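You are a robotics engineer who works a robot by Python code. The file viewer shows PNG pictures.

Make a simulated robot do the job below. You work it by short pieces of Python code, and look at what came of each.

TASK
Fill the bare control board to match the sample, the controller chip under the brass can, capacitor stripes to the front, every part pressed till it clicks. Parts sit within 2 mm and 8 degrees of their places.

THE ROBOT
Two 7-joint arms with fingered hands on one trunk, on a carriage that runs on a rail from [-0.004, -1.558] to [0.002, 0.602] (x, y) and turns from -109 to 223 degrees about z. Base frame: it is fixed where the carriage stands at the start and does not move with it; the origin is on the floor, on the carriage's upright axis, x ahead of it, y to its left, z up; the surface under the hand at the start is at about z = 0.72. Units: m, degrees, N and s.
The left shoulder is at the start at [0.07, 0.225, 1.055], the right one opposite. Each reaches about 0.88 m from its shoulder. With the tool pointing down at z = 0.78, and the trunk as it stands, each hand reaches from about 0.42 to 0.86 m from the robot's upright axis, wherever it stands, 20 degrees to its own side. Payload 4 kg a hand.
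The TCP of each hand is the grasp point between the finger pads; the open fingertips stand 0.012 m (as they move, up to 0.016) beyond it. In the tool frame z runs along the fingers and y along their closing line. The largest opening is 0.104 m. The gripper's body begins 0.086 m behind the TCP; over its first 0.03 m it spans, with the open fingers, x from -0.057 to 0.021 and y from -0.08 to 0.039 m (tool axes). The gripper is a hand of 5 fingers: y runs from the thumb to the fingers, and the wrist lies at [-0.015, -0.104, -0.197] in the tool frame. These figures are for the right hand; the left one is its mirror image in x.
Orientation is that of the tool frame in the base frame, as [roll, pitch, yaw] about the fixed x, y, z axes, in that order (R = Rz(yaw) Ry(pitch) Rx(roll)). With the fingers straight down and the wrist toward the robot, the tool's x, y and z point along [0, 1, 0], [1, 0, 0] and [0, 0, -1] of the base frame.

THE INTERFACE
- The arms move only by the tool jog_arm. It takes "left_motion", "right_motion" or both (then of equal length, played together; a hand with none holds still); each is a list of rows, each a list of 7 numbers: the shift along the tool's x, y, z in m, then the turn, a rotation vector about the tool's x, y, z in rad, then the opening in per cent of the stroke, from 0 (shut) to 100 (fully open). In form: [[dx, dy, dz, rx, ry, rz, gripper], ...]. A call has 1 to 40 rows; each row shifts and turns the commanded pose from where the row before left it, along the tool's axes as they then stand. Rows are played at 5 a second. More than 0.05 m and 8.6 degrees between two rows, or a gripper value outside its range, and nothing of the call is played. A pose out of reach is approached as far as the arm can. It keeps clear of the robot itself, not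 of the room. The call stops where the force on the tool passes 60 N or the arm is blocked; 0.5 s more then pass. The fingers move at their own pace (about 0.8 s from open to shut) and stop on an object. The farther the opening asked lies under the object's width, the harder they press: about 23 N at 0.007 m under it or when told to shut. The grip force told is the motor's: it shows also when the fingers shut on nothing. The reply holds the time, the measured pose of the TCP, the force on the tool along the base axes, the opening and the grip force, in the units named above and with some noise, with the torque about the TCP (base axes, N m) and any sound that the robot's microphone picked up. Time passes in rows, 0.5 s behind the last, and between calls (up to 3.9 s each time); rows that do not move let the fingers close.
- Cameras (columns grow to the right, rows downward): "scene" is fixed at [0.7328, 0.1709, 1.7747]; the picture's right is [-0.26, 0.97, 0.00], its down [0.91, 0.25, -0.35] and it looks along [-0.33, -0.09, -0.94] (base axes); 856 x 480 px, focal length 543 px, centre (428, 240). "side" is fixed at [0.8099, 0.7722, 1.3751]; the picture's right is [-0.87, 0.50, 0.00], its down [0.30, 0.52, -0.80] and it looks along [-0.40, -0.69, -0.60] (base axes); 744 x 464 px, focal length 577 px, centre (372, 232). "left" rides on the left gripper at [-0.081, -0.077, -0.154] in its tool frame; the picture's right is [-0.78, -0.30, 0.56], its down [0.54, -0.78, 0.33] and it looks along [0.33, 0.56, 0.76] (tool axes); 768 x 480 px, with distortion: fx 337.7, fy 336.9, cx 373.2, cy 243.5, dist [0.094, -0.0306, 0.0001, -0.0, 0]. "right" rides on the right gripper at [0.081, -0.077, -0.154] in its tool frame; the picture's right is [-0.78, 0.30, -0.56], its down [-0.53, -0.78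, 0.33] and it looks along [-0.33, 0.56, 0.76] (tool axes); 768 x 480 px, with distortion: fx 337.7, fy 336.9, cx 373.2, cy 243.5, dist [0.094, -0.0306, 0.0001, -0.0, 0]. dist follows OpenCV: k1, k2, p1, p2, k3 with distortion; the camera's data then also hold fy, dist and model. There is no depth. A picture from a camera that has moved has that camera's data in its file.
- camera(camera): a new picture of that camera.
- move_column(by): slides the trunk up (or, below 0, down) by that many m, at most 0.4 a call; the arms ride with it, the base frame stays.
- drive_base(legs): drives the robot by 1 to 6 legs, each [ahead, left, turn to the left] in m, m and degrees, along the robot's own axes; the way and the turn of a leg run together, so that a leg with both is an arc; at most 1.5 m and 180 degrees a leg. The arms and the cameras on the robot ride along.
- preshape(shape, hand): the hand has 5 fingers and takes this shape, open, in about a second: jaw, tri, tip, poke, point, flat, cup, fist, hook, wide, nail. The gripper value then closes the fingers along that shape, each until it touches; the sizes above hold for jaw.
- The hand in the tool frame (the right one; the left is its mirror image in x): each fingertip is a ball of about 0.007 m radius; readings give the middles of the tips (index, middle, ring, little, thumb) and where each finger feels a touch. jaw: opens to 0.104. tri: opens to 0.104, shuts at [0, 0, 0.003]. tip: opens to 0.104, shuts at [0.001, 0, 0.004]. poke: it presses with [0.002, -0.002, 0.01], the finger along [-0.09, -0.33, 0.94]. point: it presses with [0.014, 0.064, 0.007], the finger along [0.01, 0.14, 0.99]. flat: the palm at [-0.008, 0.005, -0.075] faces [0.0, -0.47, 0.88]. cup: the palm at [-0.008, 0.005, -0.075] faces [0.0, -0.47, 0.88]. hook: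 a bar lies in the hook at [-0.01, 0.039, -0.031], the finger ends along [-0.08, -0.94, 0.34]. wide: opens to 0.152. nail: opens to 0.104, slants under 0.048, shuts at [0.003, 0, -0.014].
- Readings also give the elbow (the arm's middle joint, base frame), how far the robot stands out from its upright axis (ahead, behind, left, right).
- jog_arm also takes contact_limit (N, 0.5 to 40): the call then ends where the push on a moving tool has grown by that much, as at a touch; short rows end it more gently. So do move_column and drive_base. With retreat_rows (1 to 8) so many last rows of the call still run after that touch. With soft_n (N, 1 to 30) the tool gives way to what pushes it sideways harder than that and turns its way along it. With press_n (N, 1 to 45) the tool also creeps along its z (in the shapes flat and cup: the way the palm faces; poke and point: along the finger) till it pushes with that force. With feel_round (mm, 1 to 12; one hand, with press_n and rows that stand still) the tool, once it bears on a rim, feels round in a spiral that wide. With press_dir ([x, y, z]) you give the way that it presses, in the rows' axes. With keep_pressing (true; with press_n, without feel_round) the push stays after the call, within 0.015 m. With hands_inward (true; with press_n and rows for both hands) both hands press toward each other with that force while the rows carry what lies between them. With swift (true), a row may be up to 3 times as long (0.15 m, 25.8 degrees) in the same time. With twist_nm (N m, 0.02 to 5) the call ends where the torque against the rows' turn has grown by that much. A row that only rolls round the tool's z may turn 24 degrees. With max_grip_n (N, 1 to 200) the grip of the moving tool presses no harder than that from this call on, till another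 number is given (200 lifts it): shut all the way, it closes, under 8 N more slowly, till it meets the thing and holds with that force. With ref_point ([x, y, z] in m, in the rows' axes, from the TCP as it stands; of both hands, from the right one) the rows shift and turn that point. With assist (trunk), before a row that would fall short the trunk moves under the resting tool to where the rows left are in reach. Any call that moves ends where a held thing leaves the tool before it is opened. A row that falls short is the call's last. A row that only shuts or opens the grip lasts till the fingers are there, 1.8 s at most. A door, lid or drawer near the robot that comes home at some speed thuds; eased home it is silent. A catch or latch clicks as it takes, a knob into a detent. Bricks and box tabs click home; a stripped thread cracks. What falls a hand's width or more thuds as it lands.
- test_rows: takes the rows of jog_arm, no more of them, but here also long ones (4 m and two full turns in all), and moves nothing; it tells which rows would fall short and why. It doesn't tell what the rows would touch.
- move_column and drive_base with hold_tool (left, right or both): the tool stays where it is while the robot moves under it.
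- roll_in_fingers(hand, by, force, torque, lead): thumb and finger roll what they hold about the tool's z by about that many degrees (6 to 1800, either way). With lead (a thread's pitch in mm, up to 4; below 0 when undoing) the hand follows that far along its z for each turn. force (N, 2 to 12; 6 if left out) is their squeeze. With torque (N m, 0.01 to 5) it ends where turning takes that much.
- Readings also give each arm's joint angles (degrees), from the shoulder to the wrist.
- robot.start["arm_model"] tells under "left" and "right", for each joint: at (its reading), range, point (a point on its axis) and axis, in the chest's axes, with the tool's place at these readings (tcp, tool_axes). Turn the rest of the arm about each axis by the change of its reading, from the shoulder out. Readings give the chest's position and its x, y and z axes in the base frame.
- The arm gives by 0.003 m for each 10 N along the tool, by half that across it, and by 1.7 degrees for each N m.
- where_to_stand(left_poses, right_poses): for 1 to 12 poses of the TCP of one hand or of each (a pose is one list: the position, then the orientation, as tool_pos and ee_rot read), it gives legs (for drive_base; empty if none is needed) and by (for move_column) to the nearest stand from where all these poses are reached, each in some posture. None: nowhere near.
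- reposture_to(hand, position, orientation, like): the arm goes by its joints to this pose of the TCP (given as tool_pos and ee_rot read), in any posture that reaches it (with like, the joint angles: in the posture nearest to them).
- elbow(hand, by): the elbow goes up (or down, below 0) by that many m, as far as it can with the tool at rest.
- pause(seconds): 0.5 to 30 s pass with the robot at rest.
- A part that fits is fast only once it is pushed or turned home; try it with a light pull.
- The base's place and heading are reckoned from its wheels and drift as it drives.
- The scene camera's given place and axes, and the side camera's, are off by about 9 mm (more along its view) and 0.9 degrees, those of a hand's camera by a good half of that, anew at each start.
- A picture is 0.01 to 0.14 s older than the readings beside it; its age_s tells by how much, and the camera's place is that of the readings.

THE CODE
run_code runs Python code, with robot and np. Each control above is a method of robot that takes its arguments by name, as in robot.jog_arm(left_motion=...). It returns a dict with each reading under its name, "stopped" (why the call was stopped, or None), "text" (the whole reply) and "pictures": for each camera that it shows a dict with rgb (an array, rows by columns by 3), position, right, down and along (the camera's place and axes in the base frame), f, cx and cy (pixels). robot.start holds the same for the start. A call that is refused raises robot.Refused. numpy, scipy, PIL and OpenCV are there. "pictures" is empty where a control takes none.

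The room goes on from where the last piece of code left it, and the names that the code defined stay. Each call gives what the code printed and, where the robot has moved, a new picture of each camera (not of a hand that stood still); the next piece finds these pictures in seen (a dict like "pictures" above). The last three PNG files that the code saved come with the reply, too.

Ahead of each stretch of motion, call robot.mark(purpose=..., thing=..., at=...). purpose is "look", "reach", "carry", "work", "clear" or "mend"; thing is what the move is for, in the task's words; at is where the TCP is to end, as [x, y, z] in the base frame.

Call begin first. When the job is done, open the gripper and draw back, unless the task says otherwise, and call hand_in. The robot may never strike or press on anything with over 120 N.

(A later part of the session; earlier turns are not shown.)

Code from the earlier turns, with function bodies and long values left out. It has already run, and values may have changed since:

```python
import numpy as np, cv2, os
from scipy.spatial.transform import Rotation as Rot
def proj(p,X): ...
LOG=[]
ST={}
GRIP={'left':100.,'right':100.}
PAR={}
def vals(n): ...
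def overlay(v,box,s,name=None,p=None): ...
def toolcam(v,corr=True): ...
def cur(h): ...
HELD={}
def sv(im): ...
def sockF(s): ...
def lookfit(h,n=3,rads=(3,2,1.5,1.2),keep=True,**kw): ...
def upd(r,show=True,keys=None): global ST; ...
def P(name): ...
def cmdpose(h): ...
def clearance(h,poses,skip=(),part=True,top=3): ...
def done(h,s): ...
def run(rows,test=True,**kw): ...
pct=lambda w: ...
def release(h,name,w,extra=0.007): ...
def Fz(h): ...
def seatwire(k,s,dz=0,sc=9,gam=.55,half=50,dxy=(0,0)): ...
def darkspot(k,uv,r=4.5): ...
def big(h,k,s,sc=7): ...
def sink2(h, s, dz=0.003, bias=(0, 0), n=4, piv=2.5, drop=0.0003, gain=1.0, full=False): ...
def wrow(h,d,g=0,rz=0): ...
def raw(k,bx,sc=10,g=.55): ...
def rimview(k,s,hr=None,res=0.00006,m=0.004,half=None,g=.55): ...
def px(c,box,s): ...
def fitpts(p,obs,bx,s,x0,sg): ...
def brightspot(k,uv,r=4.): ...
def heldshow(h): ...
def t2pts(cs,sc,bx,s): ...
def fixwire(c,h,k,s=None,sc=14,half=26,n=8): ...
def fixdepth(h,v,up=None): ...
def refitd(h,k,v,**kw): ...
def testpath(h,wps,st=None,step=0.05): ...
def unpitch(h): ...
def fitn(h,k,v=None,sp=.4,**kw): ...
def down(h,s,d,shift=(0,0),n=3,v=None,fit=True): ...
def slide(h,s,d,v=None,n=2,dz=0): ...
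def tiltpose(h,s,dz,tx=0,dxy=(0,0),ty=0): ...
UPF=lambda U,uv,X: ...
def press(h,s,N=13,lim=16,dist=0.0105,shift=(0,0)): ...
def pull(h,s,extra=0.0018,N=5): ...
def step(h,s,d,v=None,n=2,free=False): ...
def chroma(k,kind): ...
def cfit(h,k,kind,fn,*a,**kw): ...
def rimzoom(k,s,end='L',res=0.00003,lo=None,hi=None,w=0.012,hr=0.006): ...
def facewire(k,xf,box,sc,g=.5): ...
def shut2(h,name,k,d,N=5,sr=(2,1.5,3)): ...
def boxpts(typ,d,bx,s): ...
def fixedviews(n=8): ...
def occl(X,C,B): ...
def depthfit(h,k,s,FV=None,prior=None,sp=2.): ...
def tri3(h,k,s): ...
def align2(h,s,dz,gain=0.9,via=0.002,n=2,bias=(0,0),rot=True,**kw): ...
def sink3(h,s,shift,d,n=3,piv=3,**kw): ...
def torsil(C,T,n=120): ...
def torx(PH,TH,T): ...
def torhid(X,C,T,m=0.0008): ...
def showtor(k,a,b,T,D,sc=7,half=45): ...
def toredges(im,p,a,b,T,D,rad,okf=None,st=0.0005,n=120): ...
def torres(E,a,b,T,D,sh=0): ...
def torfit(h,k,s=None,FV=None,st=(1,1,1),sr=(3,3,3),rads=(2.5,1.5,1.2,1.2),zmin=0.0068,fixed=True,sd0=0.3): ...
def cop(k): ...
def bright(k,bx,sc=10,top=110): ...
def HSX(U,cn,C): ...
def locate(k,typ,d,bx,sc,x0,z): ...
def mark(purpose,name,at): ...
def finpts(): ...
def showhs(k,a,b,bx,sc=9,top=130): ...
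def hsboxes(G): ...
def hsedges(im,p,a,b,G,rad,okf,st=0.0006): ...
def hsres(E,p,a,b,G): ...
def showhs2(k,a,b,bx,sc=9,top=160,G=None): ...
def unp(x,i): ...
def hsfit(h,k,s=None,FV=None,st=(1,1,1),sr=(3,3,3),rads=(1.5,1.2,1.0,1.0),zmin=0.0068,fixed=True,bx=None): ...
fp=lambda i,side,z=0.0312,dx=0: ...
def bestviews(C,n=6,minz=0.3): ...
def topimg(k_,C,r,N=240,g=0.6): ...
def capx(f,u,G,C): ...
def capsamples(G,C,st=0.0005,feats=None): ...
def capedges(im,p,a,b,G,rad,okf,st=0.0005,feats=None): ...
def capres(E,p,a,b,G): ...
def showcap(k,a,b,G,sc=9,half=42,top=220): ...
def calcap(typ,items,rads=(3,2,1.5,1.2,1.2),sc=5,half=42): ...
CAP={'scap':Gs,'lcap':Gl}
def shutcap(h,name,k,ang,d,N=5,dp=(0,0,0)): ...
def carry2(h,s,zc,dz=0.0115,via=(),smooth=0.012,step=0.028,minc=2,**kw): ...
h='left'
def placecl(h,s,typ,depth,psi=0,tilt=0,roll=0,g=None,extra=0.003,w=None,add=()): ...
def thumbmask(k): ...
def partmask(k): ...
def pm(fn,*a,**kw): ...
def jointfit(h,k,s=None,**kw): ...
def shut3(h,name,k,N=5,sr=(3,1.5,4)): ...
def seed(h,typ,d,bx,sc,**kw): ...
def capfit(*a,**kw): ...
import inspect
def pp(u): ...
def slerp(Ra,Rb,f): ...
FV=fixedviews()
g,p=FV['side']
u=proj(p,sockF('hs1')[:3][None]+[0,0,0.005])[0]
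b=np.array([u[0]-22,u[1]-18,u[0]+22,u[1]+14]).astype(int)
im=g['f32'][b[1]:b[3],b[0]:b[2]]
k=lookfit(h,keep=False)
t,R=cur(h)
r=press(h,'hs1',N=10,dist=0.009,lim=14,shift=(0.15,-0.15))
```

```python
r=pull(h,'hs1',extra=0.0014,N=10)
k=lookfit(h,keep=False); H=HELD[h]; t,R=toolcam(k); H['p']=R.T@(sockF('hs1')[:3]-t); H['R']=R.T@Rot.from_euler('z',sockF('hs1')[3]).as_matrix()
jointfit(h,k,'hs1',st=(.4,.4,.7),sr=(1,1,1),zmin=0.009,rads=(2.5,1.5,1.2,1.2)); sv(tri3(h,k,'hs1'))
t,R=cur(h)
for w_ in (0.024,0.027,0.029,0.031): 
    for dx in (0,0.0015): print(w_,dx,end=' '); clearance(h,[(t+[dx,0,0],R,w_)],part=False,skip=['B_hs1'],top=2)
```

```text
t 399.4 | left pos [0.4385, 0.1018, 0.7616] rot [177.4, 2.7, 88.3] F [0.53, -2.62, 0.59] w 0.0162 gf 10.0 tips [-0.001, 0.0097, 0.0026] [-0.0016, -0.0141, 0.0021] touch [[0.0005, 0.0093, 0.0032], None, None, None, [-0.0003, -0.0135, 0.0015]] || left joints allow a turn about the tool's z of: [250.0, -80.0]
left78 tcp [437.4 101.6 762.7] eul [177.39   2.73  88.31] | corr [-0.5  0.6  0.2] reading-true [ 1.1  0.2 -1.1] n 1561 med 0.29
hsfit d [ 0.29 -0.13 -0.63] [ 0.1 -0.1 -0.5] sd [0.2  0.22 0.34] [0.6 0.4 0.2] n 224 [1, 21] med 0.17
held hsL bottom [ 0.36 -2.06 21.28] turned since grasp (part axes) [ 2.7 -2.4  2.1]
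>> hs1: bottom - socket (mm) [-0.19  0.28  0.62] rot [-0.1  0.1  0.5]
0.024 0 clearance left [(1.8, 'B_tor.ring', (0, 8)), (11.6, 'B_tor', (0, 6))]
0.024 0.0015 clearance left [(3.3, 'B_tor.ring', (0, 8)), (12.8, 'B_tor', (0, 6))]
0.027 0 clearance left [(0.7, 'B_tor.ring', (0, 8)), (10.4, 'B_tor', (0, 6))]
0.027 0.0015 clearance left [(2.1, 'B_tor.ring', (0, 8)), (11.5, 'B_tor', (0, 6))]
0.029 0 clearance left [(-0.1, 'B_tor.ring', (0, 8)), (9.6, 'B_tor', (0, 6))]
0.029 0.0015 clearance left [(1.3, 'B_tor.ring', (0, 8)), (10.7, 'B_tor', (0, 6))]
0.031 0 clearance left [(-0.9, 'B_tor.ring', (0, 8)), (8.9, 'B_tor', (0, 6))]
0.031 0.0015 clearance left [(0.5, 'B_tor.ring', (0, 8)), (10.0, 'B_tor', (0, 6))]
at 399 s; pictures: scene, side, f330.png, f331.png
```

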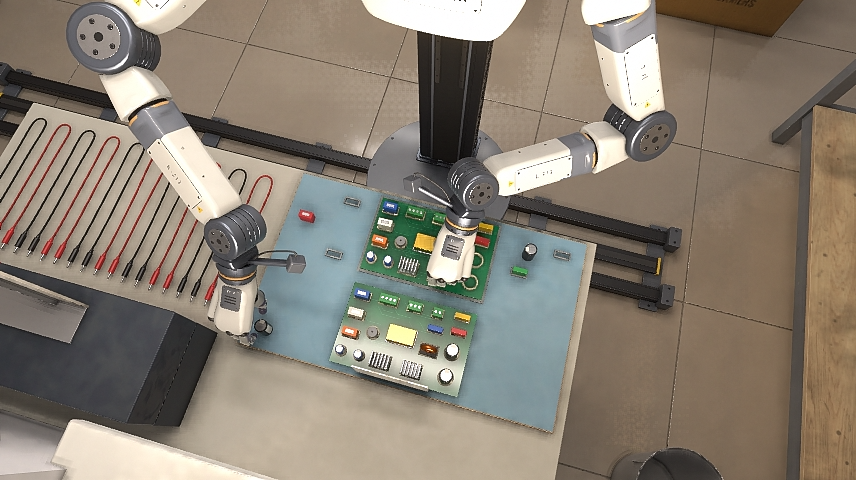

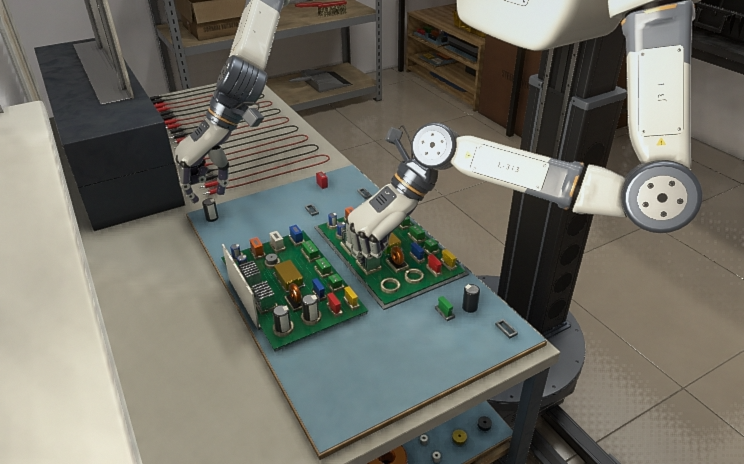

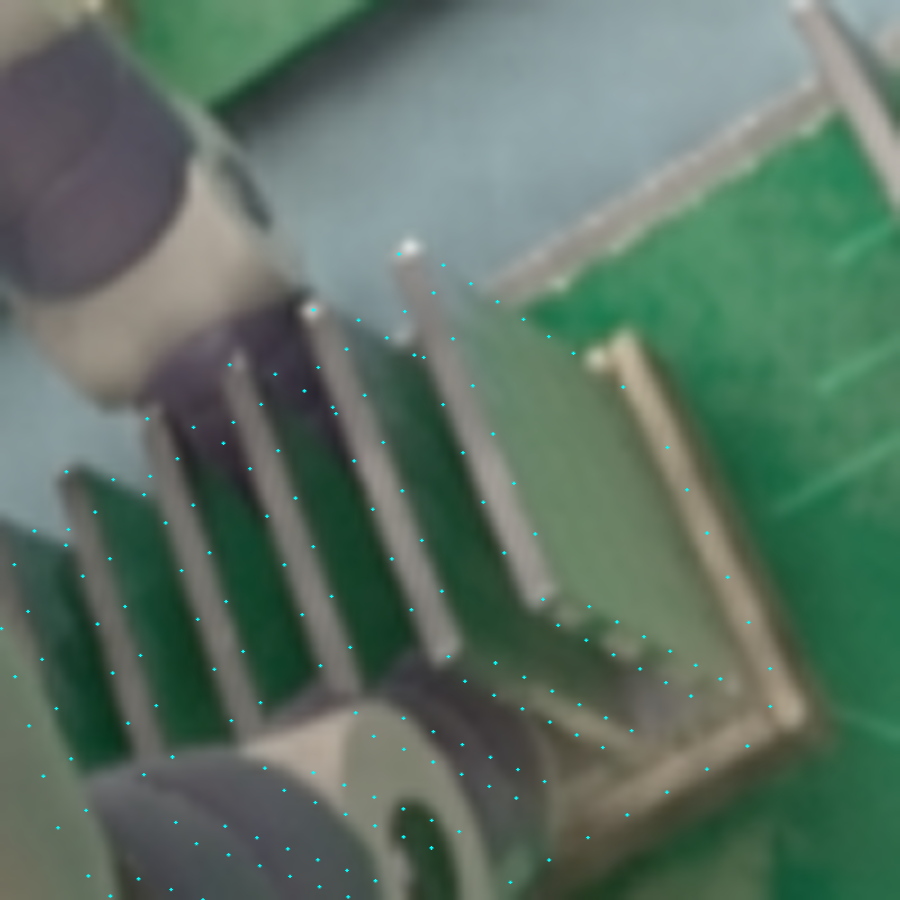

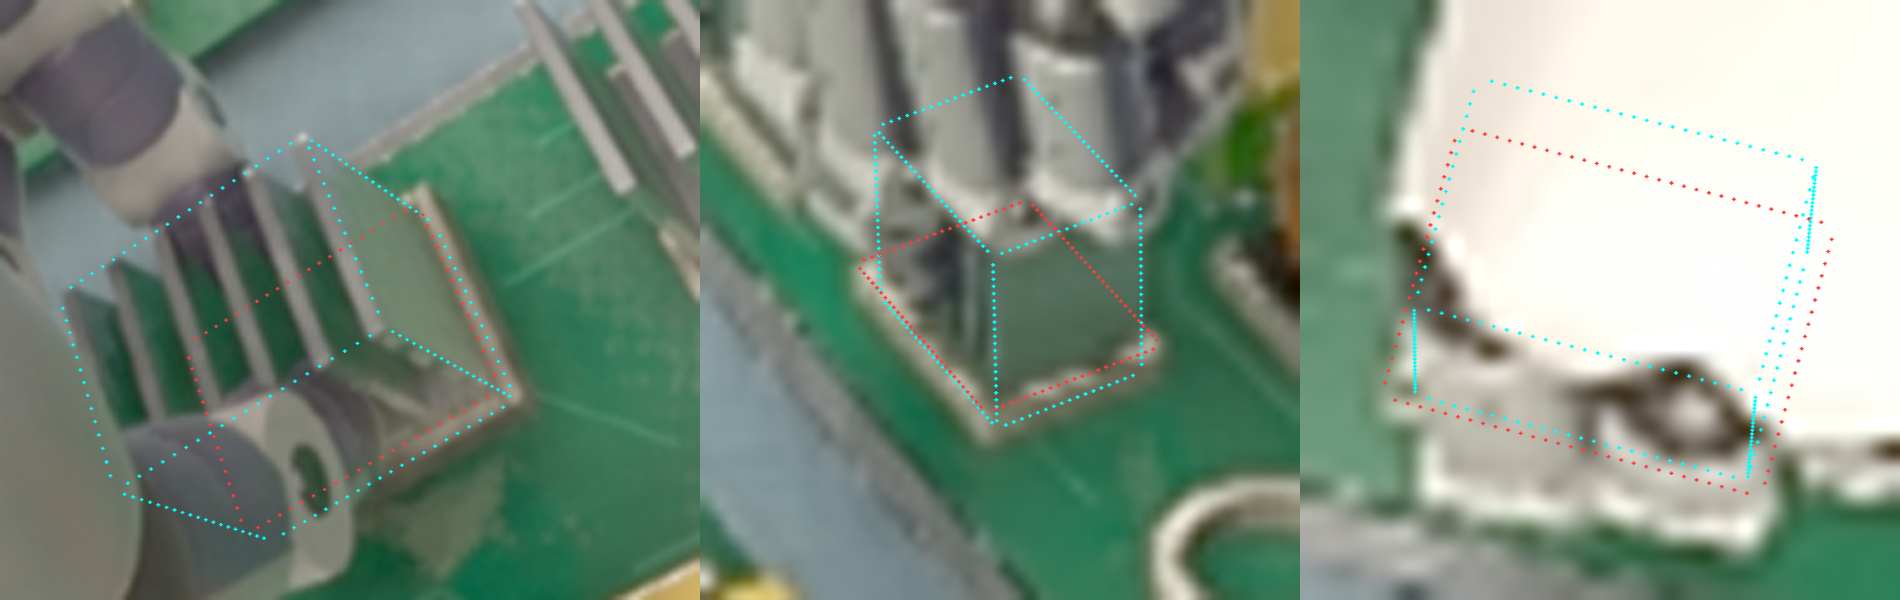

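```python
r=run({h:[wrow(h,(0,-0.4,0.9))]+[[0]*7]*3},test=False)
print([l for l in r['text'].split('\n') if 'heard' in l])
```

```text
t 400.3 | left pos [0.4386, 0.102, 0.7616] rot [177.5, 2.7, 88.2] F [-0.43, -2.97, -1.71] w 0.0161 gf 10.2 tips [-0.001, 0.0097, 0.0026] [-0.0016, -0.0141, 0.0021] touch [[0.0004, 0.0101, 0.003], None, None, None, [-0.0013, -0.0127, 0.0009]] || left joints allow a turn about the tool's z of: [250.0, -80.0]
[]
at 400 s; pictures: scene, side
```

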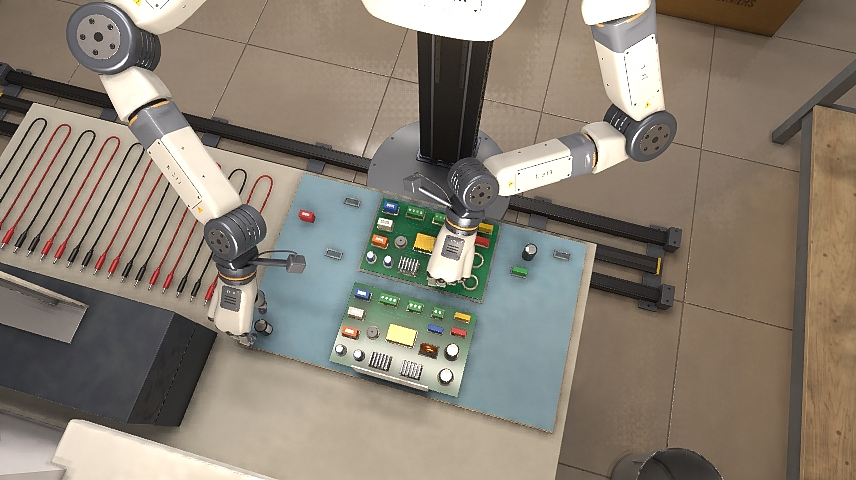

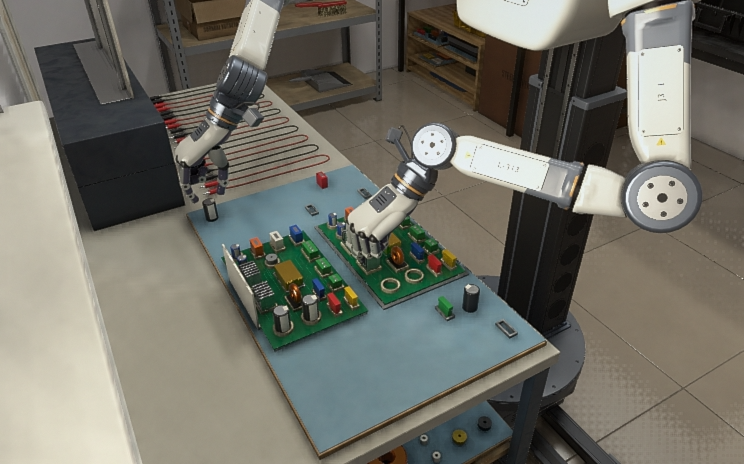

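```python
done(h,'hs1'); r=release(h,'hsL',0.024,0.003)
print(P('lcapL'),P('lcapR'), CAP)
```

```text
t 402.4 | left pos [0.4437, 0.1009, 0.7632] rot [177.2, 2.6, 88.5] F [0.86, -2.58, -0.04] w 0.0304 gf 0.1 tips [0.0002, 0.023, 0.0043] [-0.001, -0.021, 0.0029] touch [None, None, None, None, [-0.0004, -0.0184, -0.0011]] || left joints allow a turn about the tool's z of: [250.0, -80.0]
(array([0.34364662, 0.26609879]), np.float64(0.7332992256916063), np.float64(0.7738747751499266), np.float64(0.0), 'lcap') (array([ 0.62496188, -0.19142959]), np.float64(0.7332992256916063), np.float64(0.7738747751499266), np.float64(0.0), 'lcap') {'scap': {'R': np.float64(0.00785109042013212), 'H': np.float64(0.02588710377142291), 'rd': np.float64(0.006407027705705232), 'm0': np.float64(0.0029766832303394267), 'm1': 0.0073, 'mw': np.float64(0.005771118369295474), 'al': np.float64(0.5514697214436799), 'z0': np.float64(0.005799861938076585), 'z1': np.float64(0.024605244826152683), 'hm': np.float64(0.00023226460215715772)}, 'lcap': {'R': np.float64(0.012264190711671378), 'H': np.float64(0.039719443328349084), 'rd': np.float64(0.009973301048667184), 'm0': np.float64(0.004583927834880609), 'm1': np.float64(0.011144180660032471), 'mw': np.float64(0.00901466795228801), 'al': np.float64(0.5571714421399321), 'z0': np.float64(0.0054015490561347785), 'z1': np.float64(0.038265968209856935), 'hm': np.float64(0.0002963409347812706)}}
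at 402 s; pictures: scene, left, side
```

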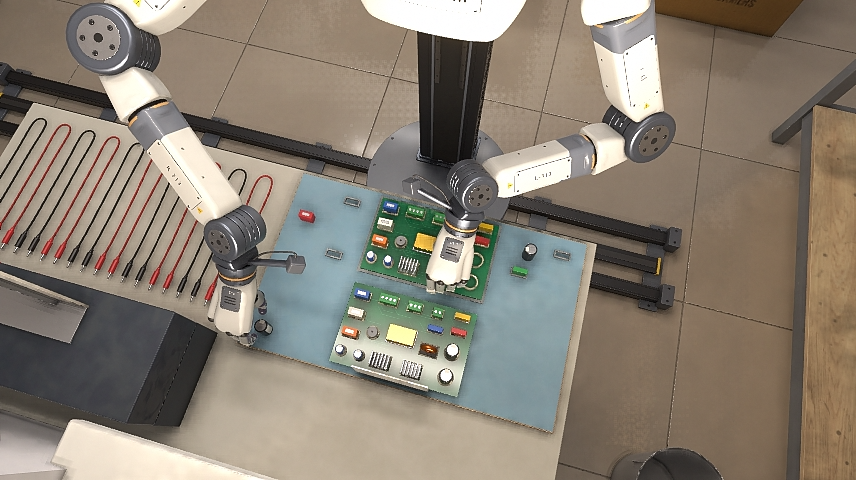

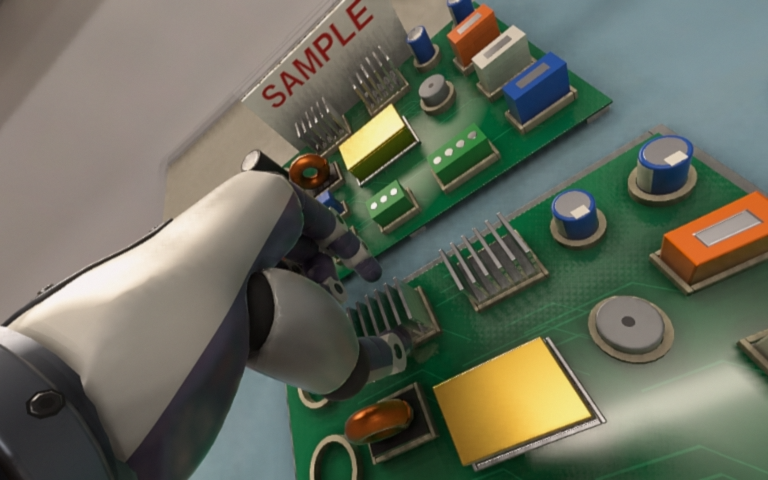

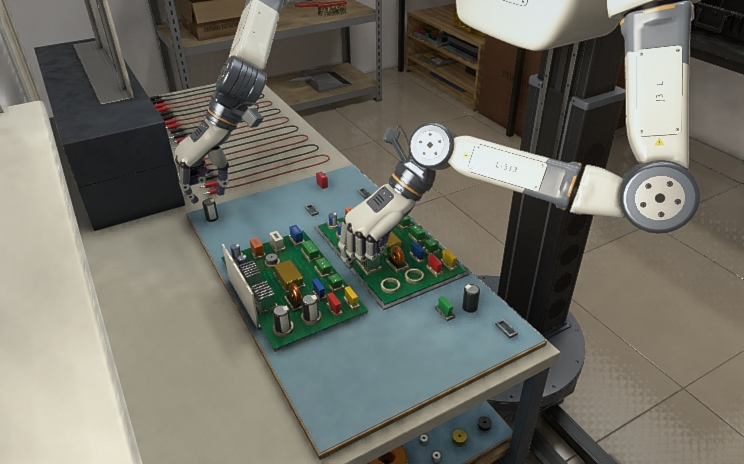

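```python
k=lookfit(h,keep=False); print(ST['text'][:1500])
print(np.round(cmdpose(h)[0]*1000,1))
sv(seatwire(k,'hs1',0,9,50)); sv(bright(k,np.array((320,250,460,430)),6,200))
```

```text
left79 tcp [443.3 101.4 763.9] eul [177.15   2.62  88.53] | corr [0.  0.1 0.2] reading-true [ 0.4 -0.5 -0.7] n 1610 med 0.33
t: 402.4
left_tool_pos: [0.4437, 0.1009, 0.7632]
left_ee_rot: [177.2, 2.6, 88.5]
left_ft_force: [11.2, -3.3, 0.1]
left_mean force: [0.86, -2.58, -0.04]
left_ft_torque: [0.01, 0.01, 0.05]
left_gripper_width: 0.0304
left_grasp_force: 0.1
left_shape: tip
left_fingertips: [[0.0002, 0.023, 0.0043], [0.0087, -0.0039, -0.0478], [0.0253, -0.0066, -0.0554], [0.0366, -0.0078, -0.0619], [-0.001, -0.021, 0.0029]]
left_touch: [-, -, -, -, [-0.0004, -0.0184, -0.0011]]
left_joint angles: [10.3, 30.7, -50.4, 114.0, -4.2, -70.2, 58.4]
left_elbow: [0.1381, 0.3865, 0.9414]
right_tool_pos: [0.6245, -0.1933, 0.7887]
right_ee_rot: [-179.9, -0.1, 89.9]
right_ft_force: [0.0, 0.9, 0.0]
right_mean force: [-0.15, -0.2, -0.07]
right_ft_torque: [0.01, 0.0, -0.02]
right_gripper_width: 0.0345
right_grasp_force: 0.1
right_shape: tip
right_fingertips: [[0.0019, 0.024, 0.0043], [-0.0092, -0.0045, -0.047], [-0.0256, -0.0071, -0.0555], [-0.0371, -0.0085, -0.0612], [-0.0008, -0.0251, 0.0026]]
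right_joint angles: [69.1, 38.4, -102.3, 85.0, 33.8, -47.0, 76.1]
right_elbow: [0.328, -0.4203, 1.1299]
left joints allow a turn about the tool's z of: [250.0, -80.0]
trunk travel left (down, up): [-0.73, 0.21]
robot x, y, heading: [0.0028, 0.0016, -0.2]
stands out: [0.673, 0.228, 0.822, 1.779]
chest position: [0.0018, -0.001, 1.2355]
chest axes: [[1.0, -0.0001, -0.0012], [0.0001, 1.0, 0.0005], [0.0012, -0.0005, 1.0]]
[437.8 101.9 763.1]
at 402 s; pictures: scene, side, f332.png, f333.png
```

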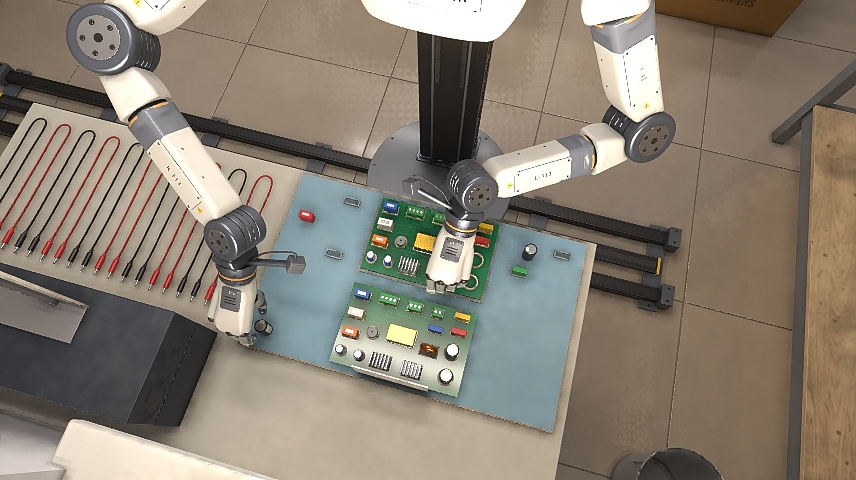

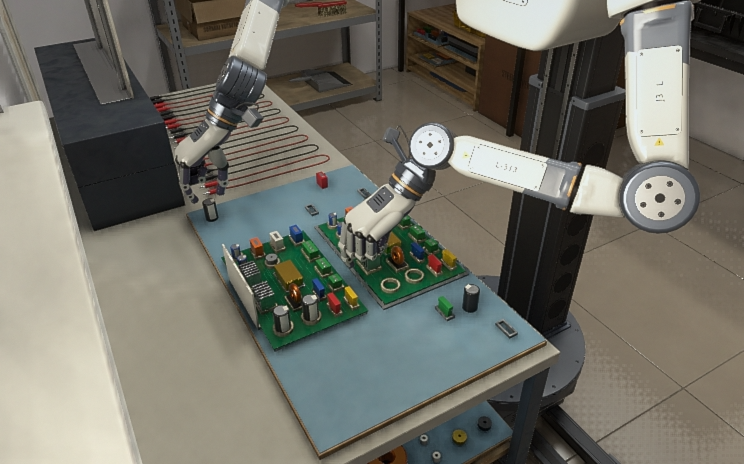

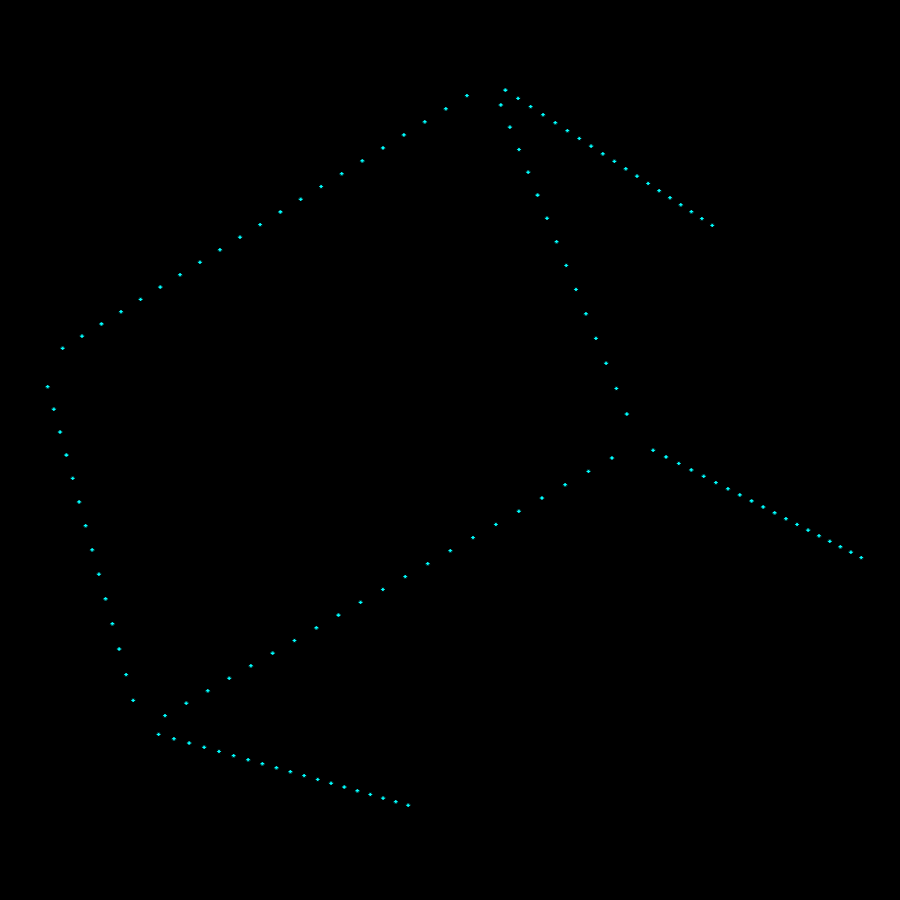

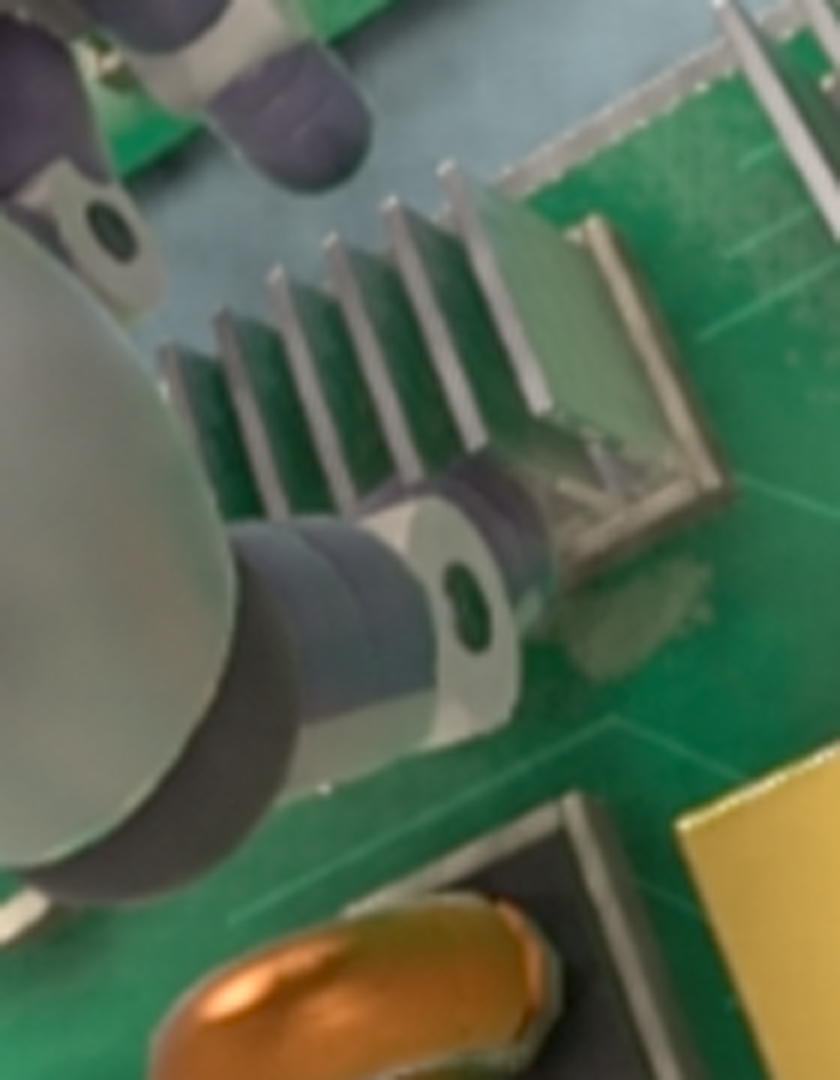

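```python
print(r['stopped']); print(r['text'][:400]); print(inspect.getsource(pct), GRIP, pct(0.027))
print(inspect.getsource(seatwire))
print(type(LOG), len(LOG)); 
for l in LOG[-3:]: print(str(l)[:600])
FV=fixedviews(); g,p=FV['side']; u=proj(p,sockF('hs1')[:3][None]+[0,0,0.015])[0]
b=np.array([u[0]-40,u[1]-40,u[0]+50,u[1]+30]).astype(int); im=g['f32'][b[1]:b[3],b[0]:b[2]]; sv(cv2.resize(np.clip(im*1.4,0,255),None,fx=12,fy=12,interpolation=cv2.INTER_CUBIC))
sv(overlay(k,(300,180,768,480),3))
```

```text
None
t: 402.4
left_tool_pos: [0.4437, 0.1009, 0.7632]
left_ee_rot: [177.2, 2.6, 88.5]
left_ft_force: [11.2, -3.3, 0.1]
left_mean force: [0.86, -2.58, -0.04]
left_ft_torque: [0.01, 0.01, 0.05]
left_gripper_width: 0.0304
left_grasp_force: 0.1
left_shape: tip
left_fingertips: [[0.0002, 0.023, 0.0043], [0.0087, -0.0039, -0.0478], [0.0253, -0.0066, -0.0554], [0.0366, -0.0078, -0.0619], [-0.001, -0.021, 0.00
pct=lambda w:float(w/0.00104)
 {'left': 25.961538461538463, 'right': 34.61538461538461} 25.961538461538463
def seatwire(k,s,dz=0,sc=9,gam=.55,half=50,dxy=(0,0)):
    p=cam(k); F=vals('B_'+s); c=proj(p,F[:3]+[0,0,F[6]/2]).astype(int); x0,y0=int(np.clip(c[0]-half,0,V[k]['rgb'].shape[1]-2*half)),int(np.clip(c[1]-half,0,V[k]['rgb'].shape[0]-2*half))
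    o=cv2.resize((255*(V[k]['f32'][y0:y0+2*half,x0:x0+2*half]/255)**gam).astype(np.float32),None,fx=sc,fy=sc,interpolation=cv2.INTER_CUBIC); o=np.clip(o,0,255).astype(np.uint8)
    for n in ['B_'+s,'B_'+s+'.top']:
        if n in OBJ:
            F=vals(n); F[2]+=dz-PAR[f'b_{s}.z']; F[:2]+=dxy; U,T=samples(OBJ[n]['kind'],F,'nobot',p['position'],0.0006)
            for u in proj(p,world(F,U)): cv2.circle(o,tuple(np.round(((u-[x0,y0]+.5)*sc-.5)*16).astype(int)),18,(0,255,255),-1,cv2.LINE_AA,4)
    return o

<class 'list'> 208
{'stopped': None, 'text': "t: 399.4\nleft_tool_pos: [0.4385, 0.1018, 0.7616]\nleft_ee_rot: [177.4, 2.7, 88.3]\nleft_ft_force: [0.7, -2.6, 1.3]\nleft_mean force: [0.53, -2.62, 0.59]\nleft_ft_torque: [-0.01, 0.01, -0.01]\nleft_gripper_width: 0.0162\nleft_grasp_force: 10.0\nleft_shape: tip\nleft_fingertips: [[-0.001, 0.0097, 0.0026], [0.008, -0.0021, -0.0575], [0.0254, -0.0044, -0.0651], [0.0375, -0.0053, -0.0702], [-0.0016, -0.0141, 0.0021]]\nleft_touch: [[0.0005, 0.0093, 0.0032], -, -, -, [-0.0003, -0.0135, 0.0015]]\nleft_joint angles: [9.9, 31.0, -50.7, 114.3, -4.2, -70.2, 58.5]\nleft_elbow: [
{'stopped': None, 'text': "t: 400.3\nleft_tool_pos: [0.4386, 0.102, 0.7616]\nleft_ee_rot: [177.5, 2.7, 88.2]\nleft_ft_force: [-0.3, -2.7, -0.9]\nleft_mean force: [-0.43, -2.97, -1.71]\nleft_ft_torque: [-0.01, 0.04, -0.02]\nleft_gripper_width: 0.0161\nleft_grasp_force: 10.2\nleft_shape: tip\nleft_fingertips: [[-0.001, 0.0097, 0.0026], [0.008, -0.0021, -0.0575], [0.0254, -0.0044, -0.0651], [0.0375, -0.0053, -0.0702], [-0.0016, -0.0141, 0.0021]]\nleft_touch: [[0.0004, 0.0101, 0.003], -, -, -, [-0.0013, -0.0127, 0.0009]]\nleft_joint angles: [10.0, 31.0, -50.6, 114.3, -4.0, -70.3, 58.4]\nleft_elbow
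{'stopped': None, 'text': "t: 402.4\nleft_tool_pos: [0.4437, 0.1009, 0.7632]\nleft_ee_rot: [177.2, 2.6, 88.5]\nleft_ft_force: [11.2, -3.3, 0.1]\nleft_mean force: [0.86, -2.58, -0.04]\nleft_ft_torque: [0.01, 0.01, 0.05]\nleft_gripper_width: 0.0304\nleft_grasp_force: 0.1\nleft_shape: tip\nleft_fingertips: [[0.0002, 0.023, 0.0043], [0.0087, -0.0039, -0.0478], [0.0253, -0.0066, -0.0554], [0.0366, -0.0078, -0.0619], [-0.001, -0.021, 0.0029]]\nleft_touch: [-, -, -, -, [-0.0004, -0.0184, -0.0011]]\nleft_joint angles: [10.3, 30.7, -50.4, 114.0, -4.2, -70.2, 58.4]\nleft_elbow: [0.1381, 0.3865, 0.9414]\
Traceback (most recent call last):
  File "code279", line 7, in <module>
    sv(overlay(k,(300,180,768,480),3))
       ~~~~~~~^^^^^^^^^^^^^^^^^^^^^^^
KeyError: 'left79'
at 402 s; pictures: f334.png
```

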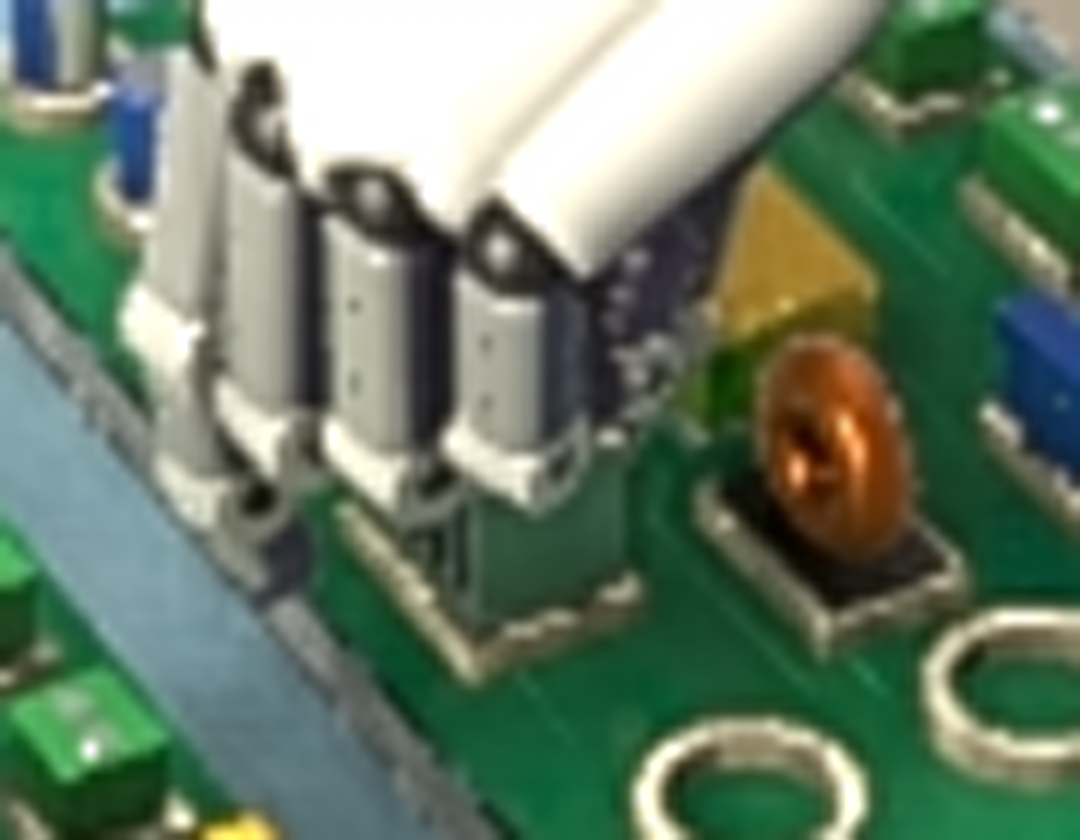

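```python
mark('mend','hsL',cur(h)[0])
r=robot.pause(seconds=0.6); upd(r,keys='left'); print(r['left_ft_force'], r['left_touch'])
```

```text
t 403.0 | left pos [0.444, 0.1007, 0.7635] rot [177.2, 2.6, 88.6] F [11.11, -4.08, 0.96] w 0.0291 gf 0.1 tips [0.0002, 0.021, 0.0036] [-0.0004, -0.0219, 0.003] touch [None, None, None, None, [-0.0011, -0.0187, -0.0008]]
[11.0, -4.4, 1.1] [None, None, None, None, [-0.0011, -0.0187, -0.0008]]
at 403 s; pictures: scene, side
```

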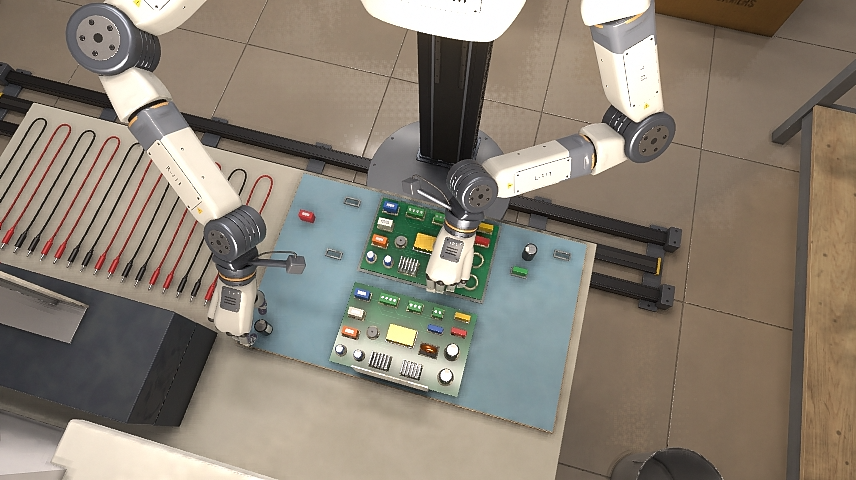

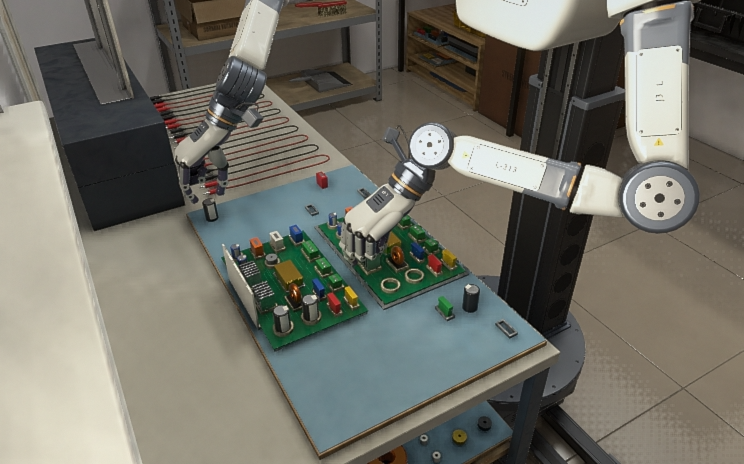

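```python
r=robot.pause(seconds=2.0); upd(r,keys='left'); print(r['left_ft_force'], r['left_touch'],[l for l in r['text'].split('\n') if 'heard' in l])
k=lookfit(h,keep=False); t,R=toolcam(k); print('thumb world',np.round((t+R@np.array(ST['left_fingertips'][4]))*1000,1))
```

```text
t 405.0 | left pos [0.4429, 0.1011, 0.7642] rot [177.1, 2.7, 88.6] F [10.14, -4.57, 1.67] w 0.0278 gf 0.1 tips [0.0002, 0.021, 0.0036] [0.0003, -0.02, 0.0032] touch [None, None, None, None, [0.0004, -0.0187, -0.0009]]
[11.1, -4.7, 1.3] [None, None, None, None, [0.0004, -0.0187, -0.0009]] []
left80 tcp [443.3 100.6 764.4] eul [177.16   2.75  88.54] | corr [ 0.3 -0.3  0.4] reading-true [-0.4  0.5 -0.2] n 1630 med 0.33
thumb world [423.5 101.2 760.2]
at 405 s; pictures: scene, side
```

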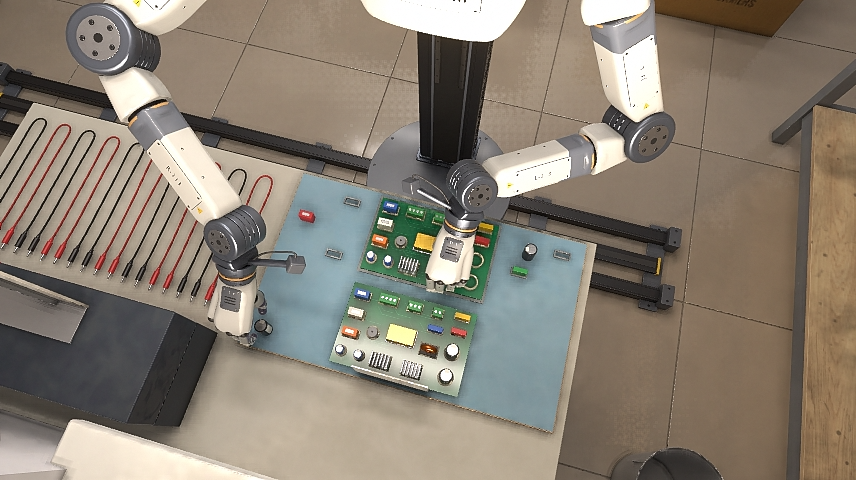

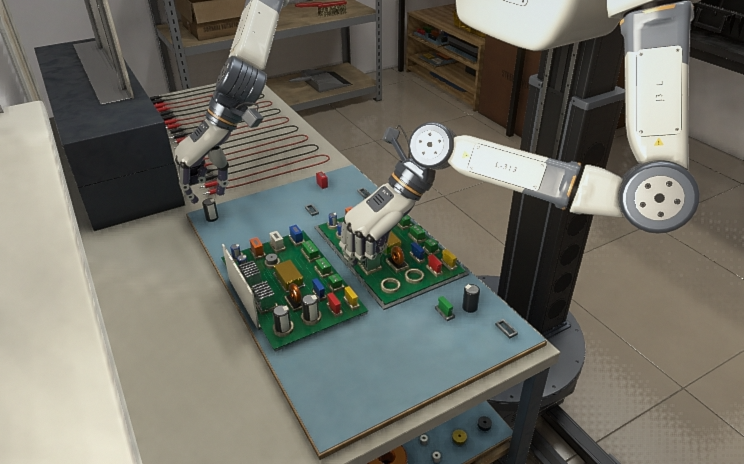

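```python
mark('mend','hsL',cur(h)[0]+[-0.005,0.002,0])
g=GRIP[h]; Rc=cur(h)[1]
def twist(deg,sh=(0,0,0)): return [float(x) for x in Rc.T@np.array(sh)/1000]+[float(x) for x in Rc.T@np.array([0,0,np.radians(deg)])]+[g]
rows=[twist(2,(0,-0.5,0)),twist(3,(0,-0.5,0)),twist(3)]+[[0]*6+[g]]*2
r=run({h:rows},test=False,ref_point=[0,-0.021,0.003]); print(r['left_ft_force'], r['left_touch'],r['left_ft_torque'])
```

```text
t 406.2 | left pos [0.4424, 0.1041, 0.7629] rot [176.9, 2.5, 96.6] F [11.29, -3.64, 0.01] w 0.029 gf 0.0 tips [0.0002, 0.021, 0.0036] [0.0005, -0.0221, 0.0035] touch [None, None, None, None, [0.0004, -0.0184, -0.0015]] || left joints allow a turn about the tool's z of: [260.0, -80.0]
[11.7, -4.0, 0.6] [None, None, None, None, [0.0004, -0.0184, -0.0015]] [-0.04, 0.0, 0.08]
at 406 s; pictures: scene, left, side
```

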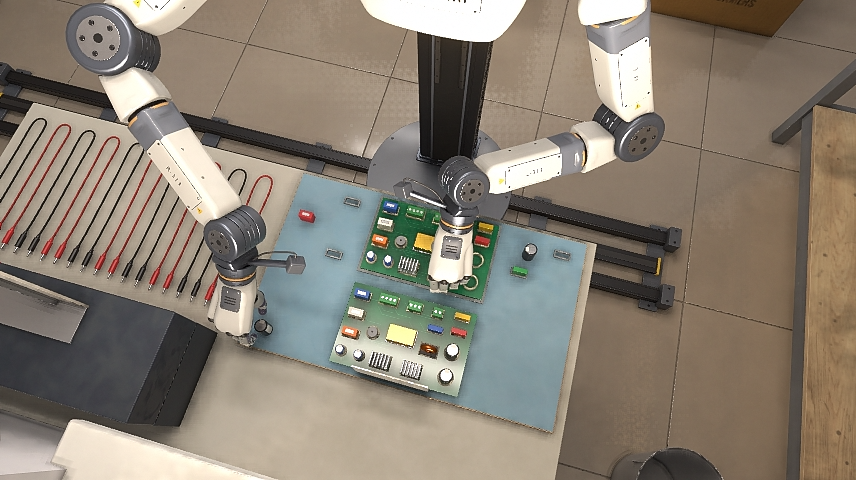

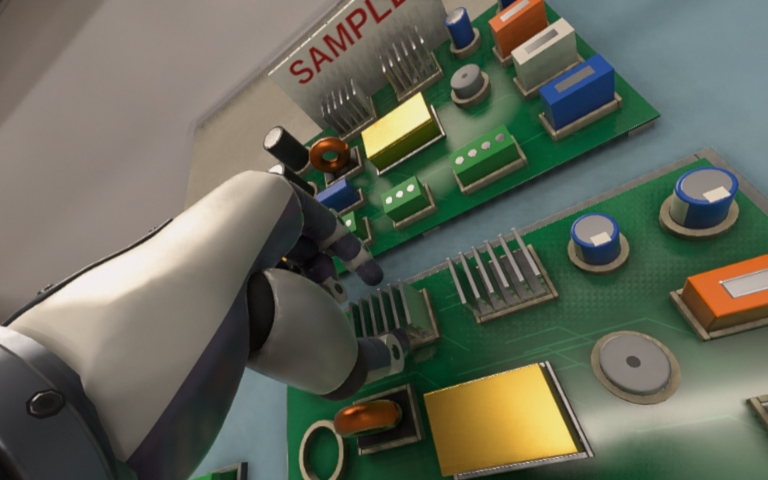

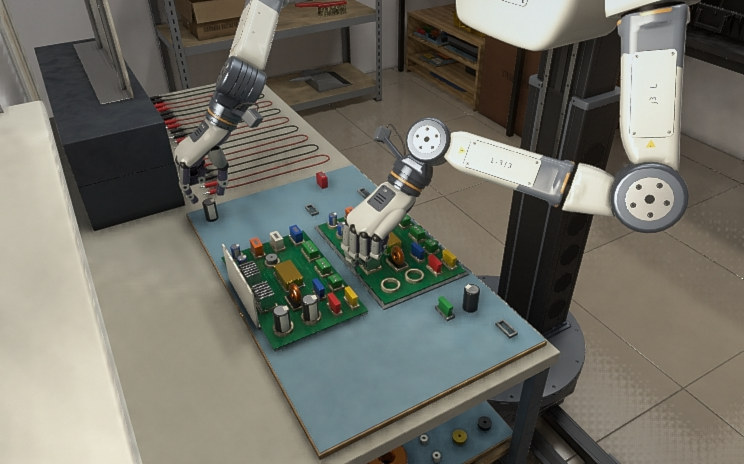

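```python
k=lookfit(h,keep=False); t,R=toolcam(k); print('thumb world',np.round((t+R@np.array(ST['left_fingertips'][4]))*1000,1),'touch',np.round((t+R@np.array(ST['left_touch'][4]))*1000,1), 'cmd',np.round(cmdpose(h)[0]*1000,1))
F=sockF('hs1'); b=np.array((335,270,445,400))
sv(np.hstack([bright('left80',b,7,200),showhs2(k,F[:3],Rot.from_euler('z',F[3]).as_matrix(),b,7,200)]))
# history of the other heat sink's release
for i,l in enumerate(LOG):
    if isinstance(l,dict) and 'right_tool_pos' in l and 'text' in l:
        p_=l['right_tool_pos']
        if abs(p_[0]-0.437)<0.012 and abs(p_[1]-0.04)<0.02 and p_[2]<0.78 and l['t']>200: print(i,l['t'],p_,l['right_ft_force'],l['right_gripper_width'],l['right_fingertips'][0],l['right_fingertips'][4],l['right_touch'])
```

```text
left81 tcp [442.8 102.6 764.4] eul [176.95   2.54  96.71] | corr [ 1.1  0.  -0.1] reading-true [-0.4  1.5 -1.5] n 1628 med 0.36
thumb world [421.1 100.4 759.7] touch [424.4 100.9 764.9] cmd [437.9 103.5 763.1]
143 286.9 [0.4358, 0.0378, 0.7738] [0.3, -0.1, -0.1] 0.0129 [0.0026, 0.0109, 0.0036] [0.0011, -0.0116, 0.0019] [[0.0005, 0.0116, 0.0043], None, None, None, [0.0015, -0.0119, 0.0024]]
144 287.8 [0.4359, 0.0397, 0.7689] [-0.4, -0.2, 0.4] 0.0129 [0.0026, 0.0109, 0.0036] [0.0011, -0.0116, 0.0019] [[0.0004, 0.0126, 0.004], None, None, None, [0.0014, -0.0123, 0.0014]]
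145 289.3 [0.4378, 0.0391, 0.7647] [-0.4, 0.4, -0.2] 0.0129 [0.0026, 0.0109, 0.0036] [0.0011, -0.0116, 0.0019] [[-0.0004, 0.0121, 0.0036], None, None, None, [0.0013, -0.012, 0.0019]]
146 291.0 [0.4351, 0.04, 0.7624] [-1.4, -0.2, 11.7] 0.0123 [0.0011, 0.0111, 0.0033] [-0.0007, -0.0126, 0.0017] [[-0.0007, 0.0107, 0.0053], None, None, None, [-0.0006, -0.0115, 0.0001]]
147 292.3 [0.4364, 0.0394, 0.7629] [-0.9, 1.0, -2.6] 0.0132 [0.0011, 0.0111, 0.0033] [0.0011, -0.0115, 0.0025] [[0.0005, 0.0104, 0.0051], None, None, None, [0.0009, -0.0124, 0.0009]]
Traceback (most recent call last):
  File "code283", line 8, in <module>
    if abs(p_[0]-0.437)<0.012 and abs(p_[1]-0.04)<0.02 and p_[2]<0.78 and l['t']>200: print(i,l['t'],p_,l['right_ft_force'],l['right_gripper_width'],l['right_fingertips'][0],l['right_fingertips'][4],l['right_touch'])
                                                                                                                                                                                                       ~^^^^^^^^^^^^^^^
KeyError: 'right_touch'
at 406 s; pictures: scene, side, f335.png
```

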